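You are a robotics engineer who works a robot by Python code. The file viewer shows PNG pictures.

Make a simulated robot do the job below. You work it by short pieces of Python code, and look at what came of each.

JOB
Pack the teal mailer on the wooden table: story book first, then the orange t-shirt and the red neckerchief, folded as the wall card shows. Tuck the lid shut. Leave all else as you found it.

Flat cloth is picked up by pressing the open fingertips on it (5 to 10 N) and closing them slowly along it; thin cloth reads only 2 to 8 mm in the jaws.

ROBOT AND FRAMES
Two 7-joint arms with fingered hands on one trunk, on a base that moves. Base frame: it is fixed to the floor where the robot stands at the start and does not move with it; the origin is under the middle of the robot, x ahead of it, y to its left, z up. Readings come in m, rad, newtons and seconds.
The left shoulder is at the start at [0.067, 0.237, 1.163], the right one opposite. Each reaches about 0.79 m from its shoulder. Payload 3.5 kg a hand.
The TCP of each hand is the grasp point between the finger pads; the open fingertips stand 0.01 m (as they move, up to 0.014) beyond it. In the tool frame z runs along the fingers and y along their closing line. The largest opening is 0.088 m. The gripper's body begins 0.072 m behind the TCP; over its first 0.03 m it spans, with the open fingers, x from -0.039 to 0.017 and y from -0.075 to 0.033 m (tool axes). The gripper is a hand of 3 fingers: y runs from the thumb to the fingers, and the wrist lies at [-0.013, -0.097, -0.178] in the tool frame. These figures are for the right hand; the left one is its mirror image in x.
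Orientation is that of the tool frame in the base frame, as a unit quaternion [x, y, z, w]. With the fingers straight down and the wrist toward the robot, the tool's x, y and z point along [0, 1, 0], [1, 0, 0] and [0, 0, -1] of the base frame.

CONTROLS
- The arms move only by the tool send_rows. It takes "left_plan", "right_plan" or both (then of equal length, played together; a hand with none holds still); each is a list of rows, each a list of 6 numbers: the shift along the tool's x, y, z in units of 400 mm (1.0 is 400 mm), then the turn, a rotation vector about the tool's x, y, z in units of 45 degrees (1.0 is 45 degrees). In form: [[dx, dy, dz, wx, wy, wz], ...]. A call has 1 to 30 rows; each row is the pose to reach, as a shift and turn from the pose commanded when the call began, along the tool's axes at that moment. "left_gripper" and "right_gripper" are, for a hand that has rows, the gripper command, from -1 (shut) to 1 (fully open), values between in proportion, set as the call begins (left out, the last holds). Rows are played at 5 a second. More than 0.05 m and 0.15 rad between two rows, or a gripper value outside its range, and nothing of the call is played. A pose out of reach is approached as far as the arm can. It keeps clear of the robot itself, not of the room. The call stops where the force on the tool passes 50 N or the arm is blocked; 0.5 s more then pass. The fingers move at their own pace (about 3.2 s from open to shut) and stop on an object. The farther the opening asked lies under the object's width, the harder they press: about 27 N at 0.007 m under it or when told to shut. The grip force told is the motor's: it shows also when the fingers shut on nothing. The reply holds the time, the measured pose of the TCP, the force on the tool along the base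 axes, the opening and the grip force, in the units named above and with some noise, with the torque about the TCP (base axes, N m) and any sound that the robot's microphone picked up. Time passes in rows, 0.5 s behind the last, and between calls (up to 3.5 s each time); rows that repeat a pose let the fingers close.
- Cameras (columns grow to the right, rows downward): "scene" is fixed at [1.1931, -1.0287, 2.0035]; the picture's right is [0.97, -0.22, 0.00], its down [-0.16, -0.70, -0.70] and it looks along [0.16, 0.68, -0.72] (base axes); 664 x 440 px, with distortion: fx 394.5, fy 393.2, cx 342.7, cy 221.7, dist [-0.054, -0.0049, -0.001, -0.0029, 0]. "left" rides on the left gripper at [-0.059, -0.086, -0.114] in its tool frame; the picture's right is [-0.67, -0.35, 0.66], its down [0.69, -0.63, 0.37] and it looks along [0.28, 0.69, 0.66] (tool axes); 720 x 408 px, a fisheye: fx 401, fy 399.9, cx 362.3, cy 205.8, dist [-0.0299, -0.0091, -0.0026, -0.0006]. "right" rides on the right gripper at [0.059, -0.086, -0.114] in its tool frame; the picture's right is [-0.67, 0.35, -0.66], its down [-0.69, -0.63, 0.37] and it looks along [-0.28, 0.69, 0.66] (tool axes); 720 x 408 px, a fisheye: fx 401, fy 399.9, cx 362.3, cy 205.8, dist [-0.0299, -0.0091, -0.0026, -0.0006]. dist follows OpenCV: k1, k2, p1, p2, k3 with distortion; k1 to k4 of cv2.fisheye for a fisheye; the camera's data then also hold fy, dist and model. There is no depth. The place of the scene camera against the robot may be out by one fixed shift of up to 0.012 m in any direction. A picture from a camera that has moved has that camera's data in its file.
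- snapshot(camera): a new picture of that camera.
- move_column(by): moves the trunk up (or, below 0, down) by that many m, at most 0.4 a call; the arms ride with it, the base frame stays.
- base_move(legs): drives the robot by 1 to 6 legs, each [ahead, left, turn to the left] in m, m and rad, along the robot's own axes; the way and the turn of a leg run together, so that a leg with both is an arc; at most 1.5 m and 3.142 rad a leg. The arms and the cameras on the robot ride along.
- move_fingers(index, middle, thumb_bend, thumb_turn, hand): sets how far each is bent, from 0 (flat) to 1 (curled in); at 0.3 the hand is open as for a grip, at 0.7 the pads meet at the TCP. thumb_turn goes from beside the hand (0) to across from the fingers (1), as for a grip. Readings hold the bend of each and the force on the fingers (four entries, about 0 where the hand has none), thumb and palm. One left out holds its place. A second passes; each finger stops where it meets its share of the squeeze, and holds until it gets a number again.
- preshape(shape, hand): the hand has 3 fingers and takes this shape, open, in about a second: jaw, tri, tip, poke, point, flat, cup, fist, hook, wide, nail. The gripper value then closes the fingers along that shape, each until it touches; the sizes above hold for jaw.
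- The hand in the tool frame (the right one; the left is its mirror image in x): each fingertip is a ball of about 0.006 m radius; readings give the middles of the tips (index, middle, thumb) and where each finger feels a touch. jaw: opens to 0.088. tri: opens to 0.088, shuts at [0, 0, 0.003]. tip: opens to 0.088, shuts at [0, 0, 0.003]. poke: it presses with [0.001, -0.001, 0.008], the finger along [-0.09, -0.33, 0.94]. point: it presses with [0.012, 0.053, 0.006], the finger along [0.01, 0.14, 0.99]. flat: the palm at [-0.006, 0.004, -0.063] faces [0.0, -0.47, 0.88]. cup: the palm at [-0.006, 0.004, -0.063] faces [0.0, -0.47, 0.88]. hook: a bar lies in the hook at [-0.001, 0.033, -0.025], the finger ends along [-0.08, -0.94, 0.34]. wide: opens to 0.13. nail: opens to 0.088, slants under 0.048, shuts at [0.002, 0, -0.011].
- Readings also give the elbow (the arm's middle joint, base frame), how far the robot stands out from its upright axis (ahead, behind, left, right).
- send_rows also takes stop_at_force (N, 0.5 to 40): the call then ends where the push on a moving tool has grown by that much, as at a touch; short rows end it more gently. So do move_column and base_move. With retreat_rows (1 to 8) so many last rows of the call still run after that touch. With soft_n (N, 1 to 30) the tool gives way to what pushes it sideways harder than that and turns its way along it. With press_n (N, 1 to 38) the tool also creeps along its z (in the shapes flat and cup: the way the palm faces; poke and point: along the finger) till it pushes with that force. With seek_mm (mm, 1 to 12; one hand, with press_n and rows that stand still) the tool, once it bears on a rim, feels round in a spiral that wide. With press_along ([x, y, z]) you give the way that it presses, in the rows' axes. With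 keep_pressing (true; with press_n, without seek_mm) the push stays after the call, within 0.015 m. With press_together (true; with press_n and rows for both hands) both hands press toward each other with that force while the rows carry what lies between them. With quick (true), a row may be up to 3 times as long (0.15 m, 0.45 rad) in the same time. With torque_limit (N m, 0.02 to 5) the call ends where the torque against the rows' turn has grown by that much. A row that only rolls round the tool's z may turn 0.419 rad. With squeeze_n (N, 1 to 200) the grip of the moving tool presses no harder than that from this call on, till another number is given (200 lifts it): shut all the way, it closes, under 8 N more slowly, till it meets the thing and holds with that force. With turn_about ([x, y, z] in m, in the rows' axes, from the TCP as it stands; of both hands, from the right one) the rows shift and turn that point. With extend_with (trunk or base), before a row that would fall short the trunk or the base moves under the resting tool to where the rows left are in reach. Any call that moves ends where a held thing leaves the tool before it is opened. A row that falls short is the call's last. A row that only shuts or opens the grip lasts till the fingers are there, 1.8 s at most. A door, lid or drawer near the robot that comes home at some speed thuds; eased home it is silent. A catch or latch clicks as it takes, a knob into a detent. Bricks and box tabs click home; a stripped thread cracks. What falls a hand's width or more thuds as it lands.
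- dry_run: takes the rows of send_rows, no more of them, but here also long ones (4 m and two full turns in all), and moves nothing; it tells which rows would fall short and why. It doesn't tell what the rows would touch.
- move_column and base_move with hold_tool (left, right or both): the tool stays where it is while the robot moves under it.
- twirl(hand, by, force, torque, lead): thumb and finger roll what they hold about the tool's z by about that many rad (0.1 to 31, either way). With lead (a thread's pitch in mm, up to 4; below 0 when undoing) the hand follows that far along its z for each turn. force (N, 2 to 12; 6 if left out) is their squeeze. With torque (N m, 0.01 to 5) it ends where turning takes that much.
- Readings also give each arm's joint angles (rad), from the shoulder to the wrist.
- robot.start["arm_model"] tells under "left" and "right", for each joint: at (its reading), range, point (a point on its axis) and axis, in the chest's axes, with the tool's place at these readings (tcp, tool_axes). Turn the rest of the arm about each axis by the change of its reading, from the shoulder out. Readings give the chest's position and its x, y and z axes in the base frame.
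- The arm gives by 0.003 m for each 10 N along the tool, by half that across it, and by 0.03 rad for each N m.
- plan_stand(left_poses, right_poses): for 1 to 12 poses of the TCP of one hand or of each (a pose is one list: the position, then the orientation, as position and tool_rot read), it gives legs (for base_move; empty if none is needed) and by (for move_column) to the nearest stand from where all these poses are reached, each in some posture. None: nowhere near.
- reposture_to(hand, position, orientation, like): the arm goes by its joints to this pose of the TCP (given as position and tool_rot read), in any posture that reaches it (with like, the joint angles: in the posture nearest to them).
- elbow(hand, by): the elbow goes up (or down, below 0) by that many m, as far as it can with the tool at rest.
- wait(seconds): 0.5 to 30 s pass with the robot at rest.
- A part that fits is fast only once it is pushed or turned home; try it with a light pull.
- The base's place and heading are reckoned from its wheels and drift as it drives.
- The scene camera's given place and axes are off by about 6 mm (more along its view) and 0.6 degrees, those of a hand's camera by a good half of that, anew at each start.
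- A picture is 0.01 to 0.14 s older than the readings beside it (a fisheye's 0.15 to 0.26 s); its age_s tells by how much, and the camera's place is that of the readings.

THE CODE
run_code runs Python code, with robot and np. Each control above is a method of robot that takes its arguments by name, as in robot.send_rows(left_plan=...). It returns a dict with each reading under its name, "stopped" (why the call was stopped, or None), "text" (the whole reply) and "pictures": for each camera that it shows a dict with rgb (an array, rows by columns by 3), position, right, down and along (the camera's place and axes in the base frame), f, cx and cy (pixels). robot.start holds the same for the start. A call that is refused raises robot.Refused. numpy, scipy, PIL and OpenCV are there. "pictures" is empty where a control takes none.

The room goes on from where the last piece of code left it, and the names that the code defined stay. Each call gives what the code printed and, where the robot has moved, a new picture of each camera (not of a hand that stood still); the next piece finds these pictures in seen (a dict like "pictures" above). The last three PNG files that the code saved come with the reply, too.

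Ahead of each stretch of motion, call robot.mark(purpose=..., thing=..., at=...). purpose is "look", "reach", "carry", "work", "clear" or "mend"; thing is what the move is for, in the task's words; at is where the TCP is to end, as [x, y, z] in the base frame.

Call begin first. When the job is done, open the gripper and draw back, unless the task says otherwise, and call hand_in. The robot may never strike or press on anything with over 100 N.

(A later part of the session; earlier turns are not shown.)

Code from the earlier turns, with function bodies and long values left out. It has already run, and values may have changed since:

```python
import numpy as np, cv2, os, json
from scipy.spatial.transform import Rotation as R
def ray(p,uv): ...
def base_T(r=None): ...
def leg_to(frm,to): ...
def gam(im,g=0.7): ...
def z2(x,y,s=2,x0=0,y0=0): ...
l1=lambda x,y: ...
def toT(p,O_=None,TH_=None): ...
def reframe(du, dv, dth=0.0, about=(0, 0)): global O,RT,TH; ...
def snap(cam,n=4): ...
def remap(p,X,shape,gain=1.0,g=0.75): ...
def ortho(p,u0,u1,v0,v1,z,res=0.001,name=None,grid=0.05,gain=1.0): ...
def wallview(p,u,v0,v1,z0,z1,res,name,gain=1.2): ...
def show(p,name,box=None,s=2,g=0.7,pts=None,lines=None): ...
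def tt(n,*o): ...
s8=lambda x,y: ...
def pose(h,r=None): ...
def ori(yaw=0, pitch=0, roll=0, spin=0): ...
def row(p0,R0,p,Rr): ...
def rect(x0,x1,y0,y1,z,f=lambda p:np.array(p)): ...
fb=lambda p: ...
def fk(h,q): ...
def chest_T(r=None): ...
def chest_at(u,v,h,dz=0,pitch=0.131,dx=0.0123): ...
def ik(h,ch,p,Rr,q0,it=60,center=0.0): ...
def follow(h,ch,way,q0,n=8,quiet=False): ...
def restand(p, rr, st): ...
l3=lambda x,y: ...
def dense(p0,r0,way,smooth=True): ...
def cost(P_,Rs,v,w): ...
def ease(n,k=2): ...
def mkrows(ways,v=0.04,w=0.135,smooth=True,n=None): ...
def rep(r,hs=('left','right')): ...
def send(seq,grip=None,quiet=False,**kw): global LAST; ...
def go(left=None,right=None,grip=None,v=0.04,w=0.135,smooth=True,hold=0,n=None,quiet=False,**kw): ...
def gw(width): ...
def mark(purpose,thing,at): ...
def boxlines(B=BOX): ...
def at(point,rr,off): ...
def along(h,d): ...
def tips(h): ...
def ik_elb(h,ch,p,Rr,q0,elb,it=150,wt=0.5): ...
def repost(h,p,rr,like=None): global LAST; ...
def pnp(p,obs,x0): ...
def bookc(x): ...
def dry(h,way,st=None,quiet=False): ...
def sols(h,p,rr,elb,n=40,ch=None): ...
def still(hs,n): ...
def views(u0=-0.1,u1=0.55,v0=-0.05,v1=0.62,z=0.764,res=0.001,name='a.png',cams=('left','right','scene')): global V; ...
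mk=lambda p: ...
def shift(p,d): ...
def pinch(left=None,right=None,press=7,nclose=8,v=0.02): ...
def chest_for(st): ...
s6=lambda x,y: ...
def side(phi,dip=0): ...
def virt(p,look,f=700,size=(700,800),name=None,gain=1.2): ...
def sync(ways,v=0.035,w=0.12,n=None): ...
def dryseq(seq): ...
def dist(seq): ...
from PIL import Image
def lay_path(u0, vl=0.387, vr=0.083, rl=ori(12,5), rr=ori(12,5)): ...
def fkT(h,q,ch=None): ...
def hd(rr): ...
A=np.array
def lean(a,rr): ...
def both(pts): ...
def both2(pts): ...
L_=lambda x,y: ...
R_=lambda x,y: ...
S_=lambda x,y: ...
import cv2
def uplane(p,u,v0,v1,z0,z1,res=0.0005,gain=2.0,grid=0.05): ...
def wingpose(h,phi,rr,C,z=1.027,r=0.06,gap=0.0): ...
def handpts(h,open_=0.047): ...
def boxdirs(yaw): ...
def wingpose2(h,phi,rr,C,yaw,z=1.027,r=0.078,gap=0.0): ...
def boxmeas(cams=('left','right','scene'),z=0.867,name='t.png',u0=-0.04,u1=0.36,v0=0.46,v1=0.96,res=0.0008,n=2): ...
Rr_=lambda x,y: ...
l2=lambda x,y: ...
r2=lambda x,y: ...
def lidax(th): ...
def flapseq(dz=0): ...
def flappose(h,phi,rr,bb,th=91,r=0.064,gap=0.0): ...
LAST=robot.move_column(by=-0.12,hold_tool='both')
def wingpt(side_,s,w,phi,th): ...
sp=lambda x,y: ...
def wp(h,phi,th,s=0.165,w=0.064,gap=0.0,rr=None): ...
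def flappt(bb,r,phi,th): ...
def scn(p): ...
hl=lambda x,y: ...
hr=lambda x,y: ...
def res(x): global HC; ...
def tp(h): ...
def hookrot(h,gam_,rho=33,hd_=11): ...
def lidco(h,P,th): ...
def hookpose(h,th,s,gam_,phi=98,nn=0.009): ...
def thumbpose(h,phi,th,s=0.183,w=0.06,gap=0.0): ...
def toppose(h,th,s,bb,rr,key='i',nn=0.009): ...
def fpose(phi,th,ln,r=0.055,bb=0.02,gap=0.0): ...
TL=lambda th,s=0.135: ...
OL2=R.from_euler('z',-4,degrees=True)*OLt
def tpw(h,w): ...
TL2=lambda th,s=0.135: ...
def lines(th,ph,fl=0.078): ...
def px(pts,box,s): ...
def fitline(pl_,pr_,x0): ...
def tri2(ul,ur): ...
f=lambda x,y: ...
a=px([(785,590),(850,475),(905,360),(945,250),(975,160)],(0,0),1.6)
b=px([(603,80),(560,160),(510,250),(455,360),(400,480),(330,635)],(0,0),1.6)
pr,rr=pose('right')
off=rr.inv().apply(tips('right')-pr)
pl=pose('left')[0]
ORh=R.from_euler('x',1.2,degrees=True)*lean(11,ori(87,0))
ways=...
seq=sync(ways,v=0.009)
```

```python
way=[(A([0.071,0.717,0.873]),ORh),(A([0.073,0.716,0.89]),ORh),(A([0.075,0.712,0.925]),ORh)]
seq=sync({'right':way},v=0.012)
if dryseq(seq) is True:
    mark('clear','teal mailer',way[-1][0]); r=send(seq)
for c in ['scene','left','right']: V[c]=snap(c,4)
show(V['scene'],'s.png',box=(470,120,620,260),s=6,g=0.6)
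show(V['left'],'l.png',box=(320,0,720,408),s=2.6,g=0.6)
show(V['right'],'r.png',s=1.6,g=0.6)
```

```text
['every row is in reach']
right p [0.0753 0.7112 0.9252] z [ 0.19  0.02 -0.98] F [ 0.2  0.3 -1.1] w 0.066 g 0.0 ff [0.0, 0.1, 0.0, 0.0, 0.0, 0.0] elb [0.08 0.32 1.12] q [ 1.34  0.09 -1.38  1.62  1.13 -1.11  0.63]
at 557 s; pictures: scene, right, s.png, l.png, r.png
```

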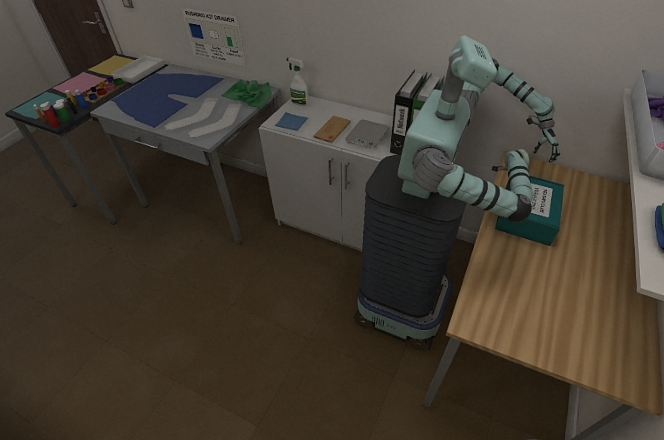

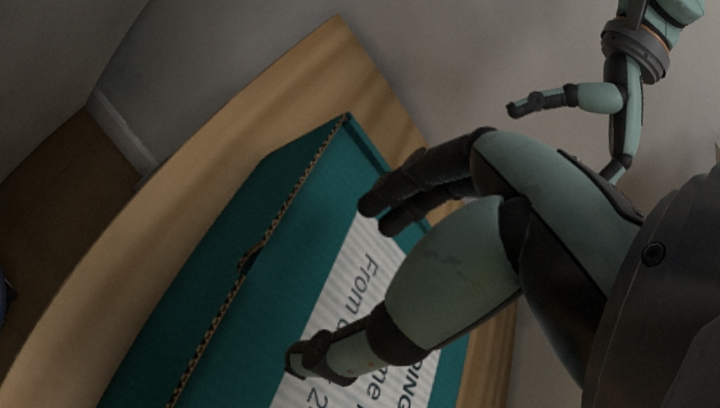

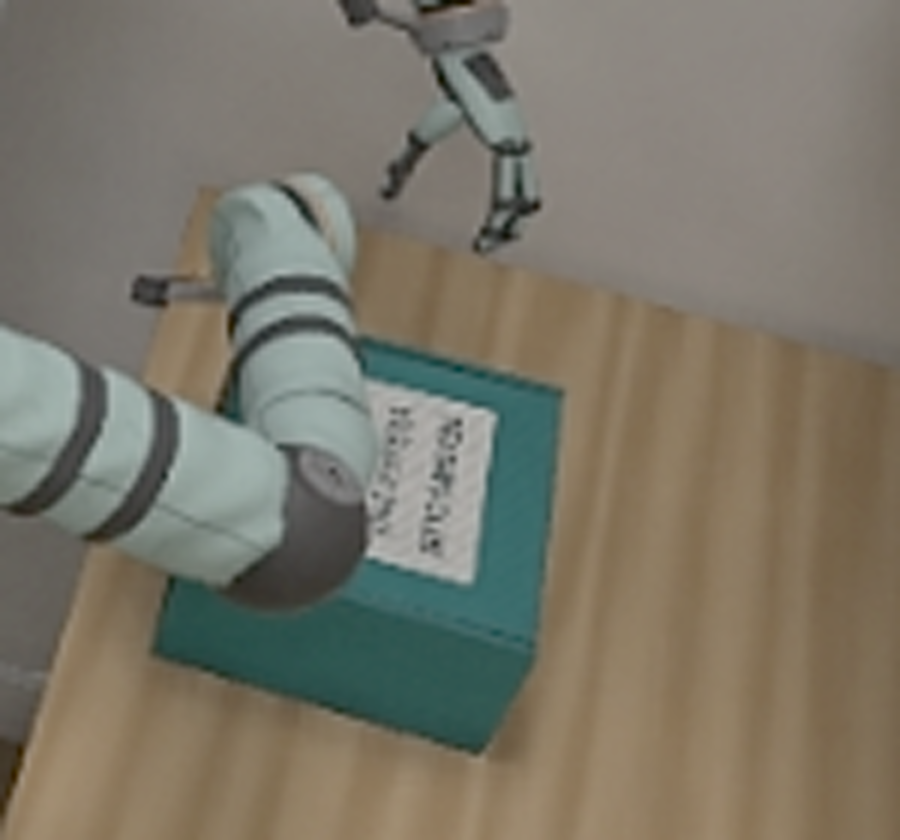

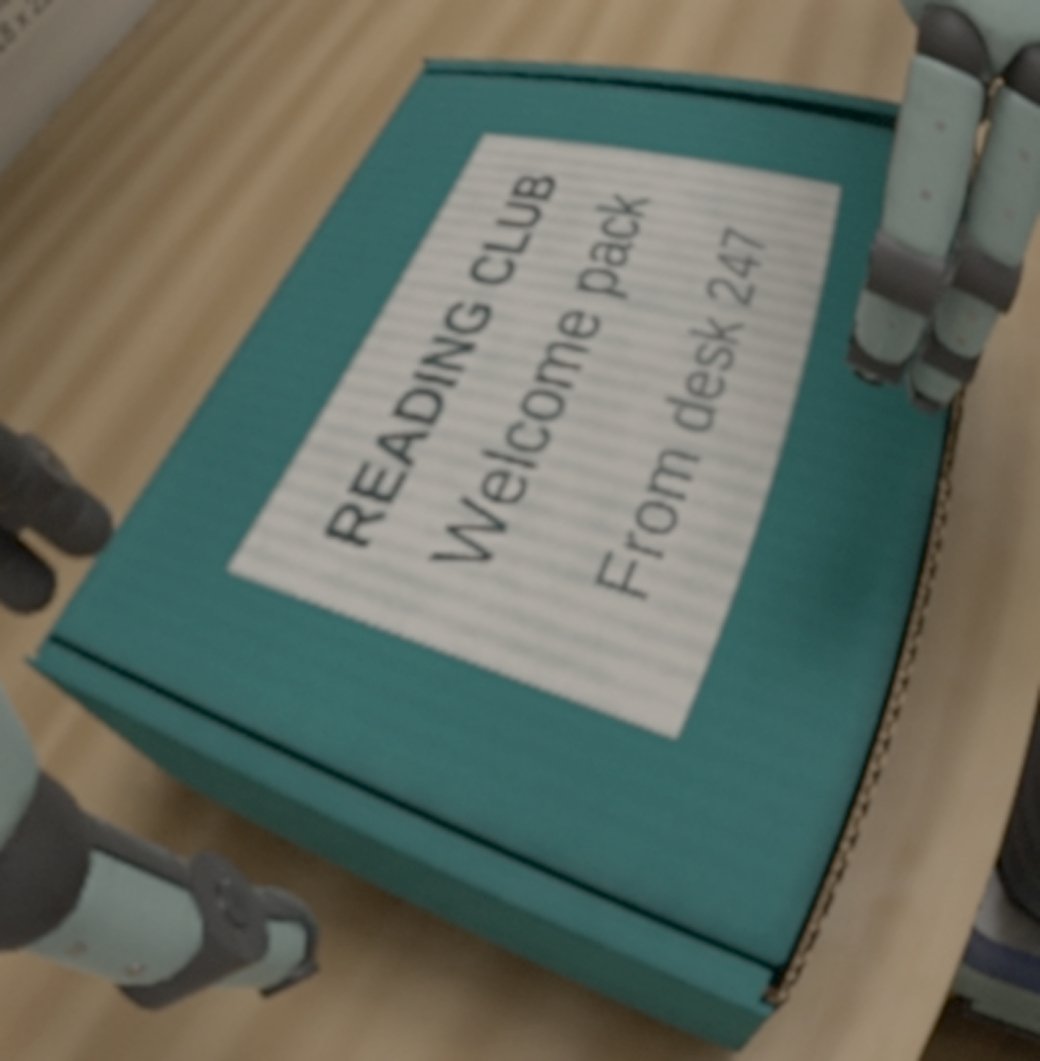

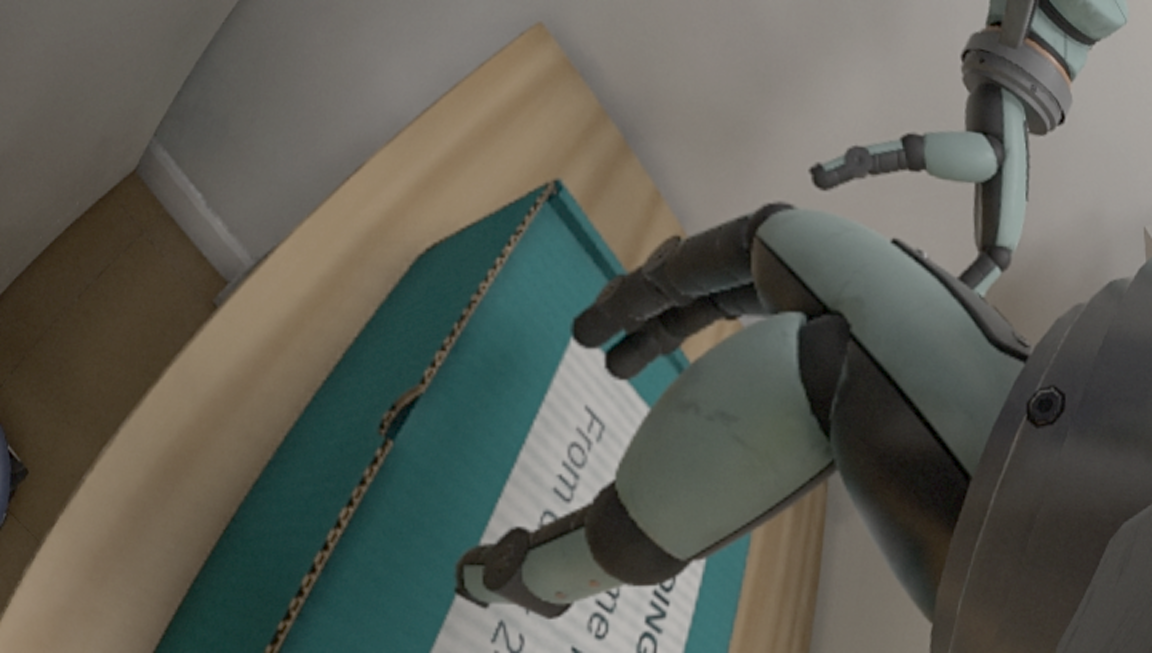

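```python
pl=pose('left')[0]
ways={'left':[(pl+A([0.005,0.005,0.025]),OL2),(pl+A([0.01,0.015,0.055]),OL2)],'right':[(A([0.08,0.67,0.975]),ORh),(A([0.10,0.53,1.03]),lean(8,ori(70,0)))]}
follow('left',chest_T(),ways['left'],LAST['left_joint angles']); follow('right',chest_T(),ways['right'],LAST['right_joint angles'])
seq=sync(ways,v=0.025)
if dryseq(seq) is True:
    mark('clear','teal mailer',seq['right'][-1][0]); r=send(seq,grip={'left':1,'right':1})
for c in ['scene','left','right']: V[c]=snap(c,4)
a=gam(robot.start['pictures']['scene']['rgb'],0.6); b=gam(V['scene']['rgb'],0.6)
Image.fromarray(cv2.resize(np.vstack([a,b]),None,fx=1.8,fy=1.8,interpolation=cv2.INTER_CUBIC)).save('s.png')
show(V['left'],'l.png',s=1.6,g=0.6)
show(V['right'],'r.png',s=1.6,g=0.6)
```

```text
[0.17  0.888 0.998] q [ 0.3   1.69 -0.47  1.8   2.37 -0.86 -0.23] err 0.000 elb [-0.17  1.03  1.24] wr [0.11 0.98 1.17]
[0.175 0.898 1.028] q [ 0.33  1.73 -0.44  1.76  2.46 -0.94 -0.22] err 0.000 elb [-0.17  1.03  1.25] wr [0.11 0.99 1.2 ]
[0.08  0.67  0.975] q [ 1.4   0.25 -1.31  1.81  1.24 -1.18  0.67] err 0.000 elb [0.09 0.28 1.15] wr [0.05 0.57 1.15]
[0.1  0.53 1.03] q [ 1.37  0.72 -1.2   2.24  1.34 -1.31  0.98] err 0.000 elb [0.08 0.15 1.19] wr [0.05 0.43 1.2 ]
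['every row is in reach']
left p [0.1742 0.8977 1.0286] z [-0.09 -0.22 -0.97] F [-1.2 -1.4  1.7] w 0.087 g 0.1 ff [0.1, 0.0, 0.0, 0.1, 0.1, 0.0] elb [-0.17  1.03  1.26] q [ 0.32  1.76 -0.45  1.78  2.49 -0.91 -0.26]
right p [0.1001 0.5292 1.0293] z [ 0.14  0.   -0.99] F [-0.7  1.9  0.4] w 0.0876 g 0.1 ff [0.0, 0.0, 0.1, 0.0, 0.0, 0.0] elb [0.08 0.15 1.19] q [ 1.37  0.72 -1.21  2.25  1.33 -1.3   0.99]
at 560 s; pictures: scene, right, left, s.png, l.png, r.png
```

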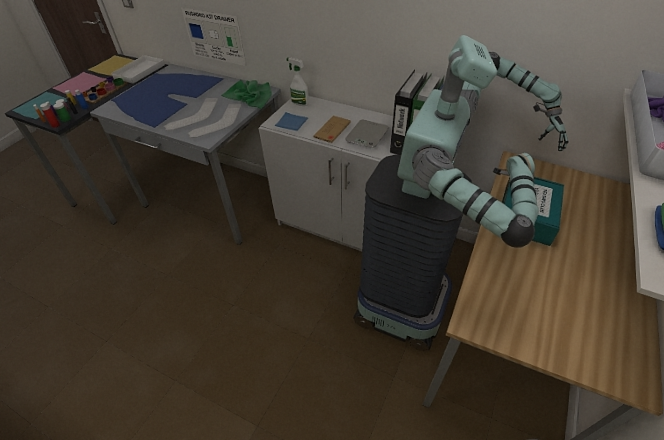

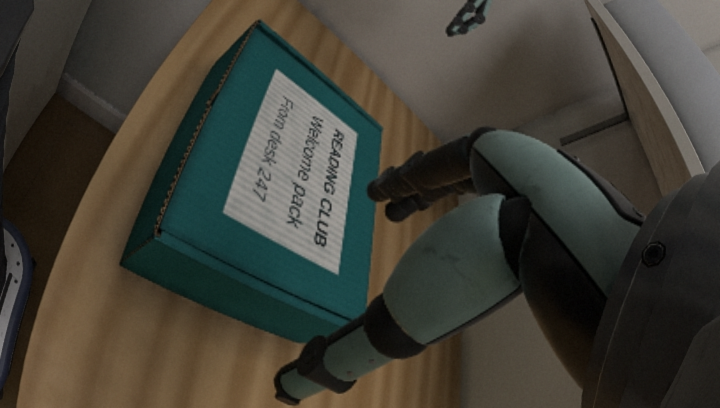

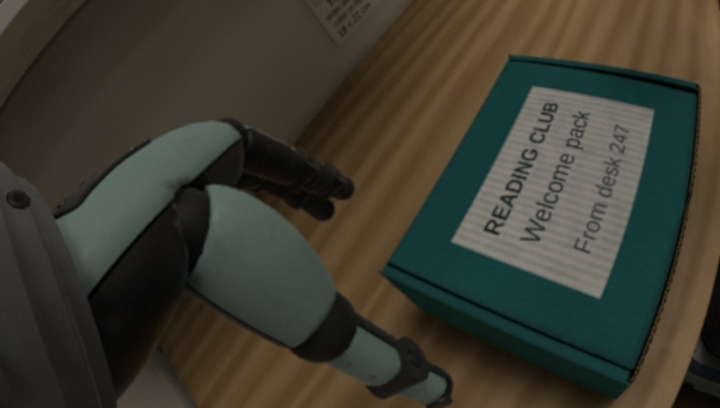

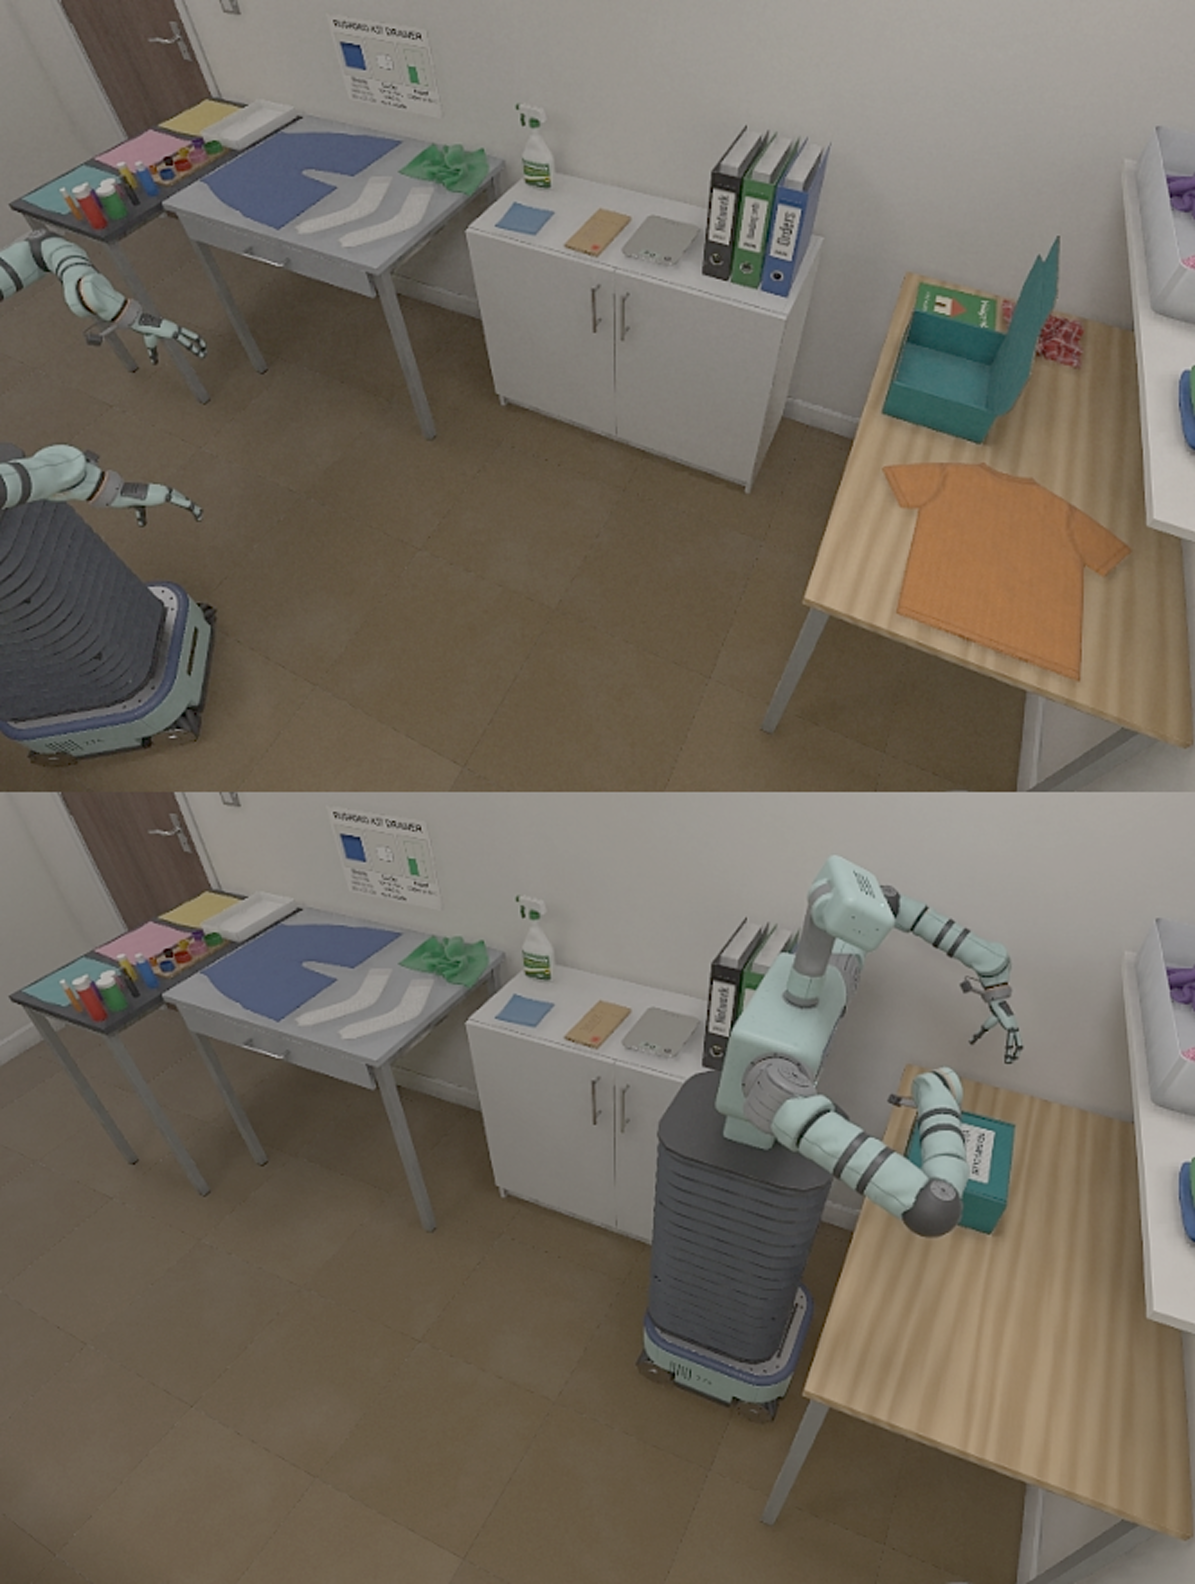

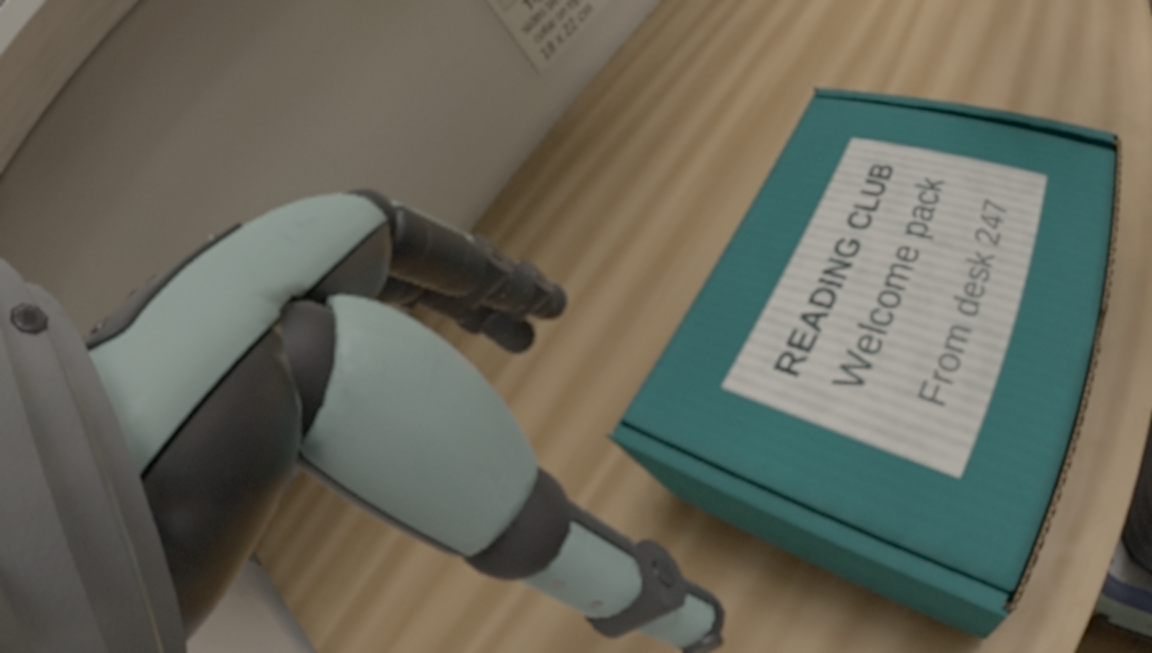

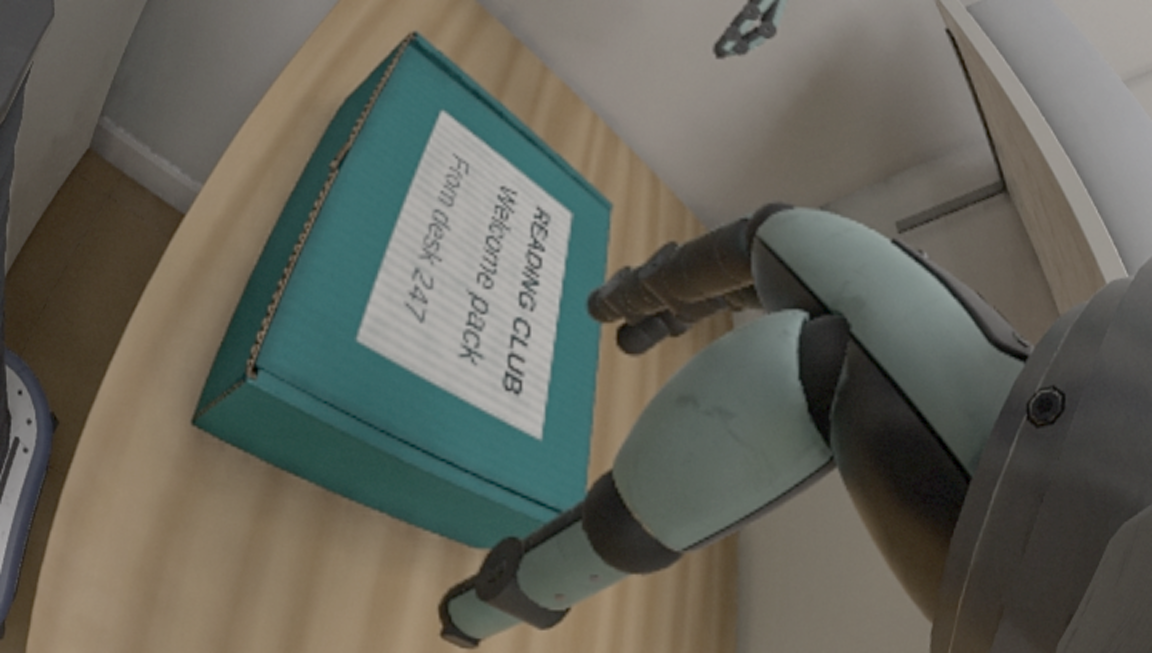

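```python
old=V['right']['rgb'].astype(int)
LAST=robot.wait(seconds=5)
for c in ['left','right']: V[c]=snap(c,4)
print('mean pic change',np.abs(V['right']['rgb'].astype(int)-old).mean())
for nm,a,b in [('label FL',(962,477),(441,111)),('label FR',(1047,175),(357,341)),('label BR',(852,138),(542,438)),('label BL',(722,386),(573,213)),('box BL',(612,435),(612,204)),('box FL',(1008,610),(413,36)),('box FR',(1117,138),(250,376))]:
    print(nm,tri2(f(*a),f(*b)))
show(V['right'],'r.png',box=(100,0,420,360),s=3,g=0.6)
```

```text
mean pic change 1.2745086692084242
label FL (array([0.1128, 0.8168, 0.8599]), np.float64(0.0))
label FR (array([0.1134, 0.624 , 0.8642]), np.float64(0.0001))
label BR (array([0.2473, 0.6267, 0.8681]), np.float64(0.0028))
label BL (array([0.2476, 0.8188, 0.8661]), np.float64(0.0031))
box BL (array([0.2931, 0.8681, 0.8649]), np.float64(0.0035))
box FL (array([0.0659, 0.8651, 0.8603]), np.float64(0.0013))
box FR (array([0.0667, 0.5778, 0.8673]), np.float64(0.0))
at 565 s; pictures: scene, r.png
```

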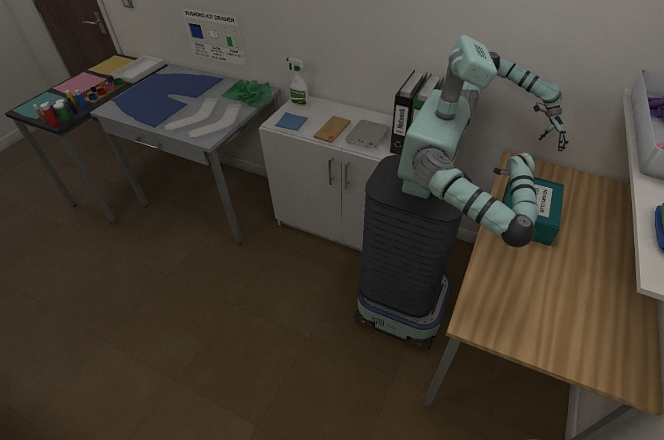

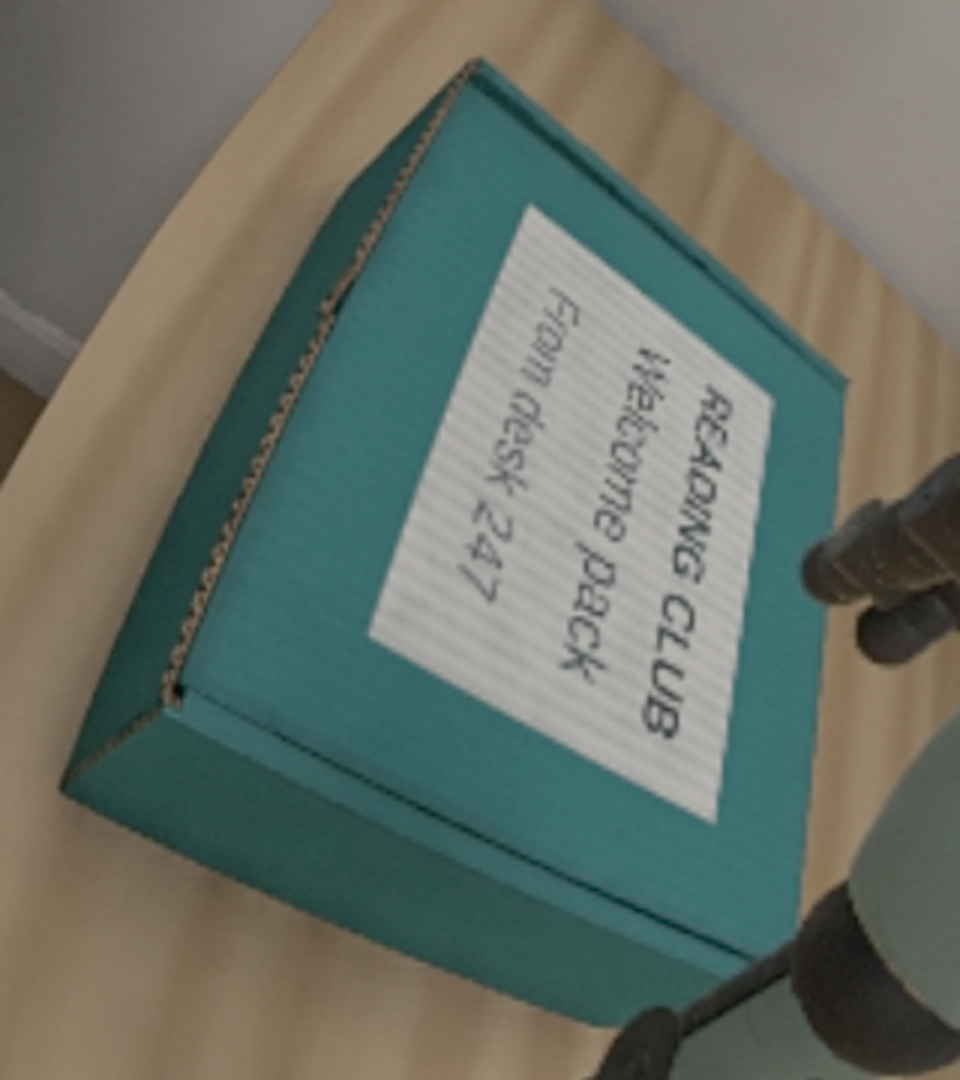

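Request:
hand_in()

```text
Handed in.
```

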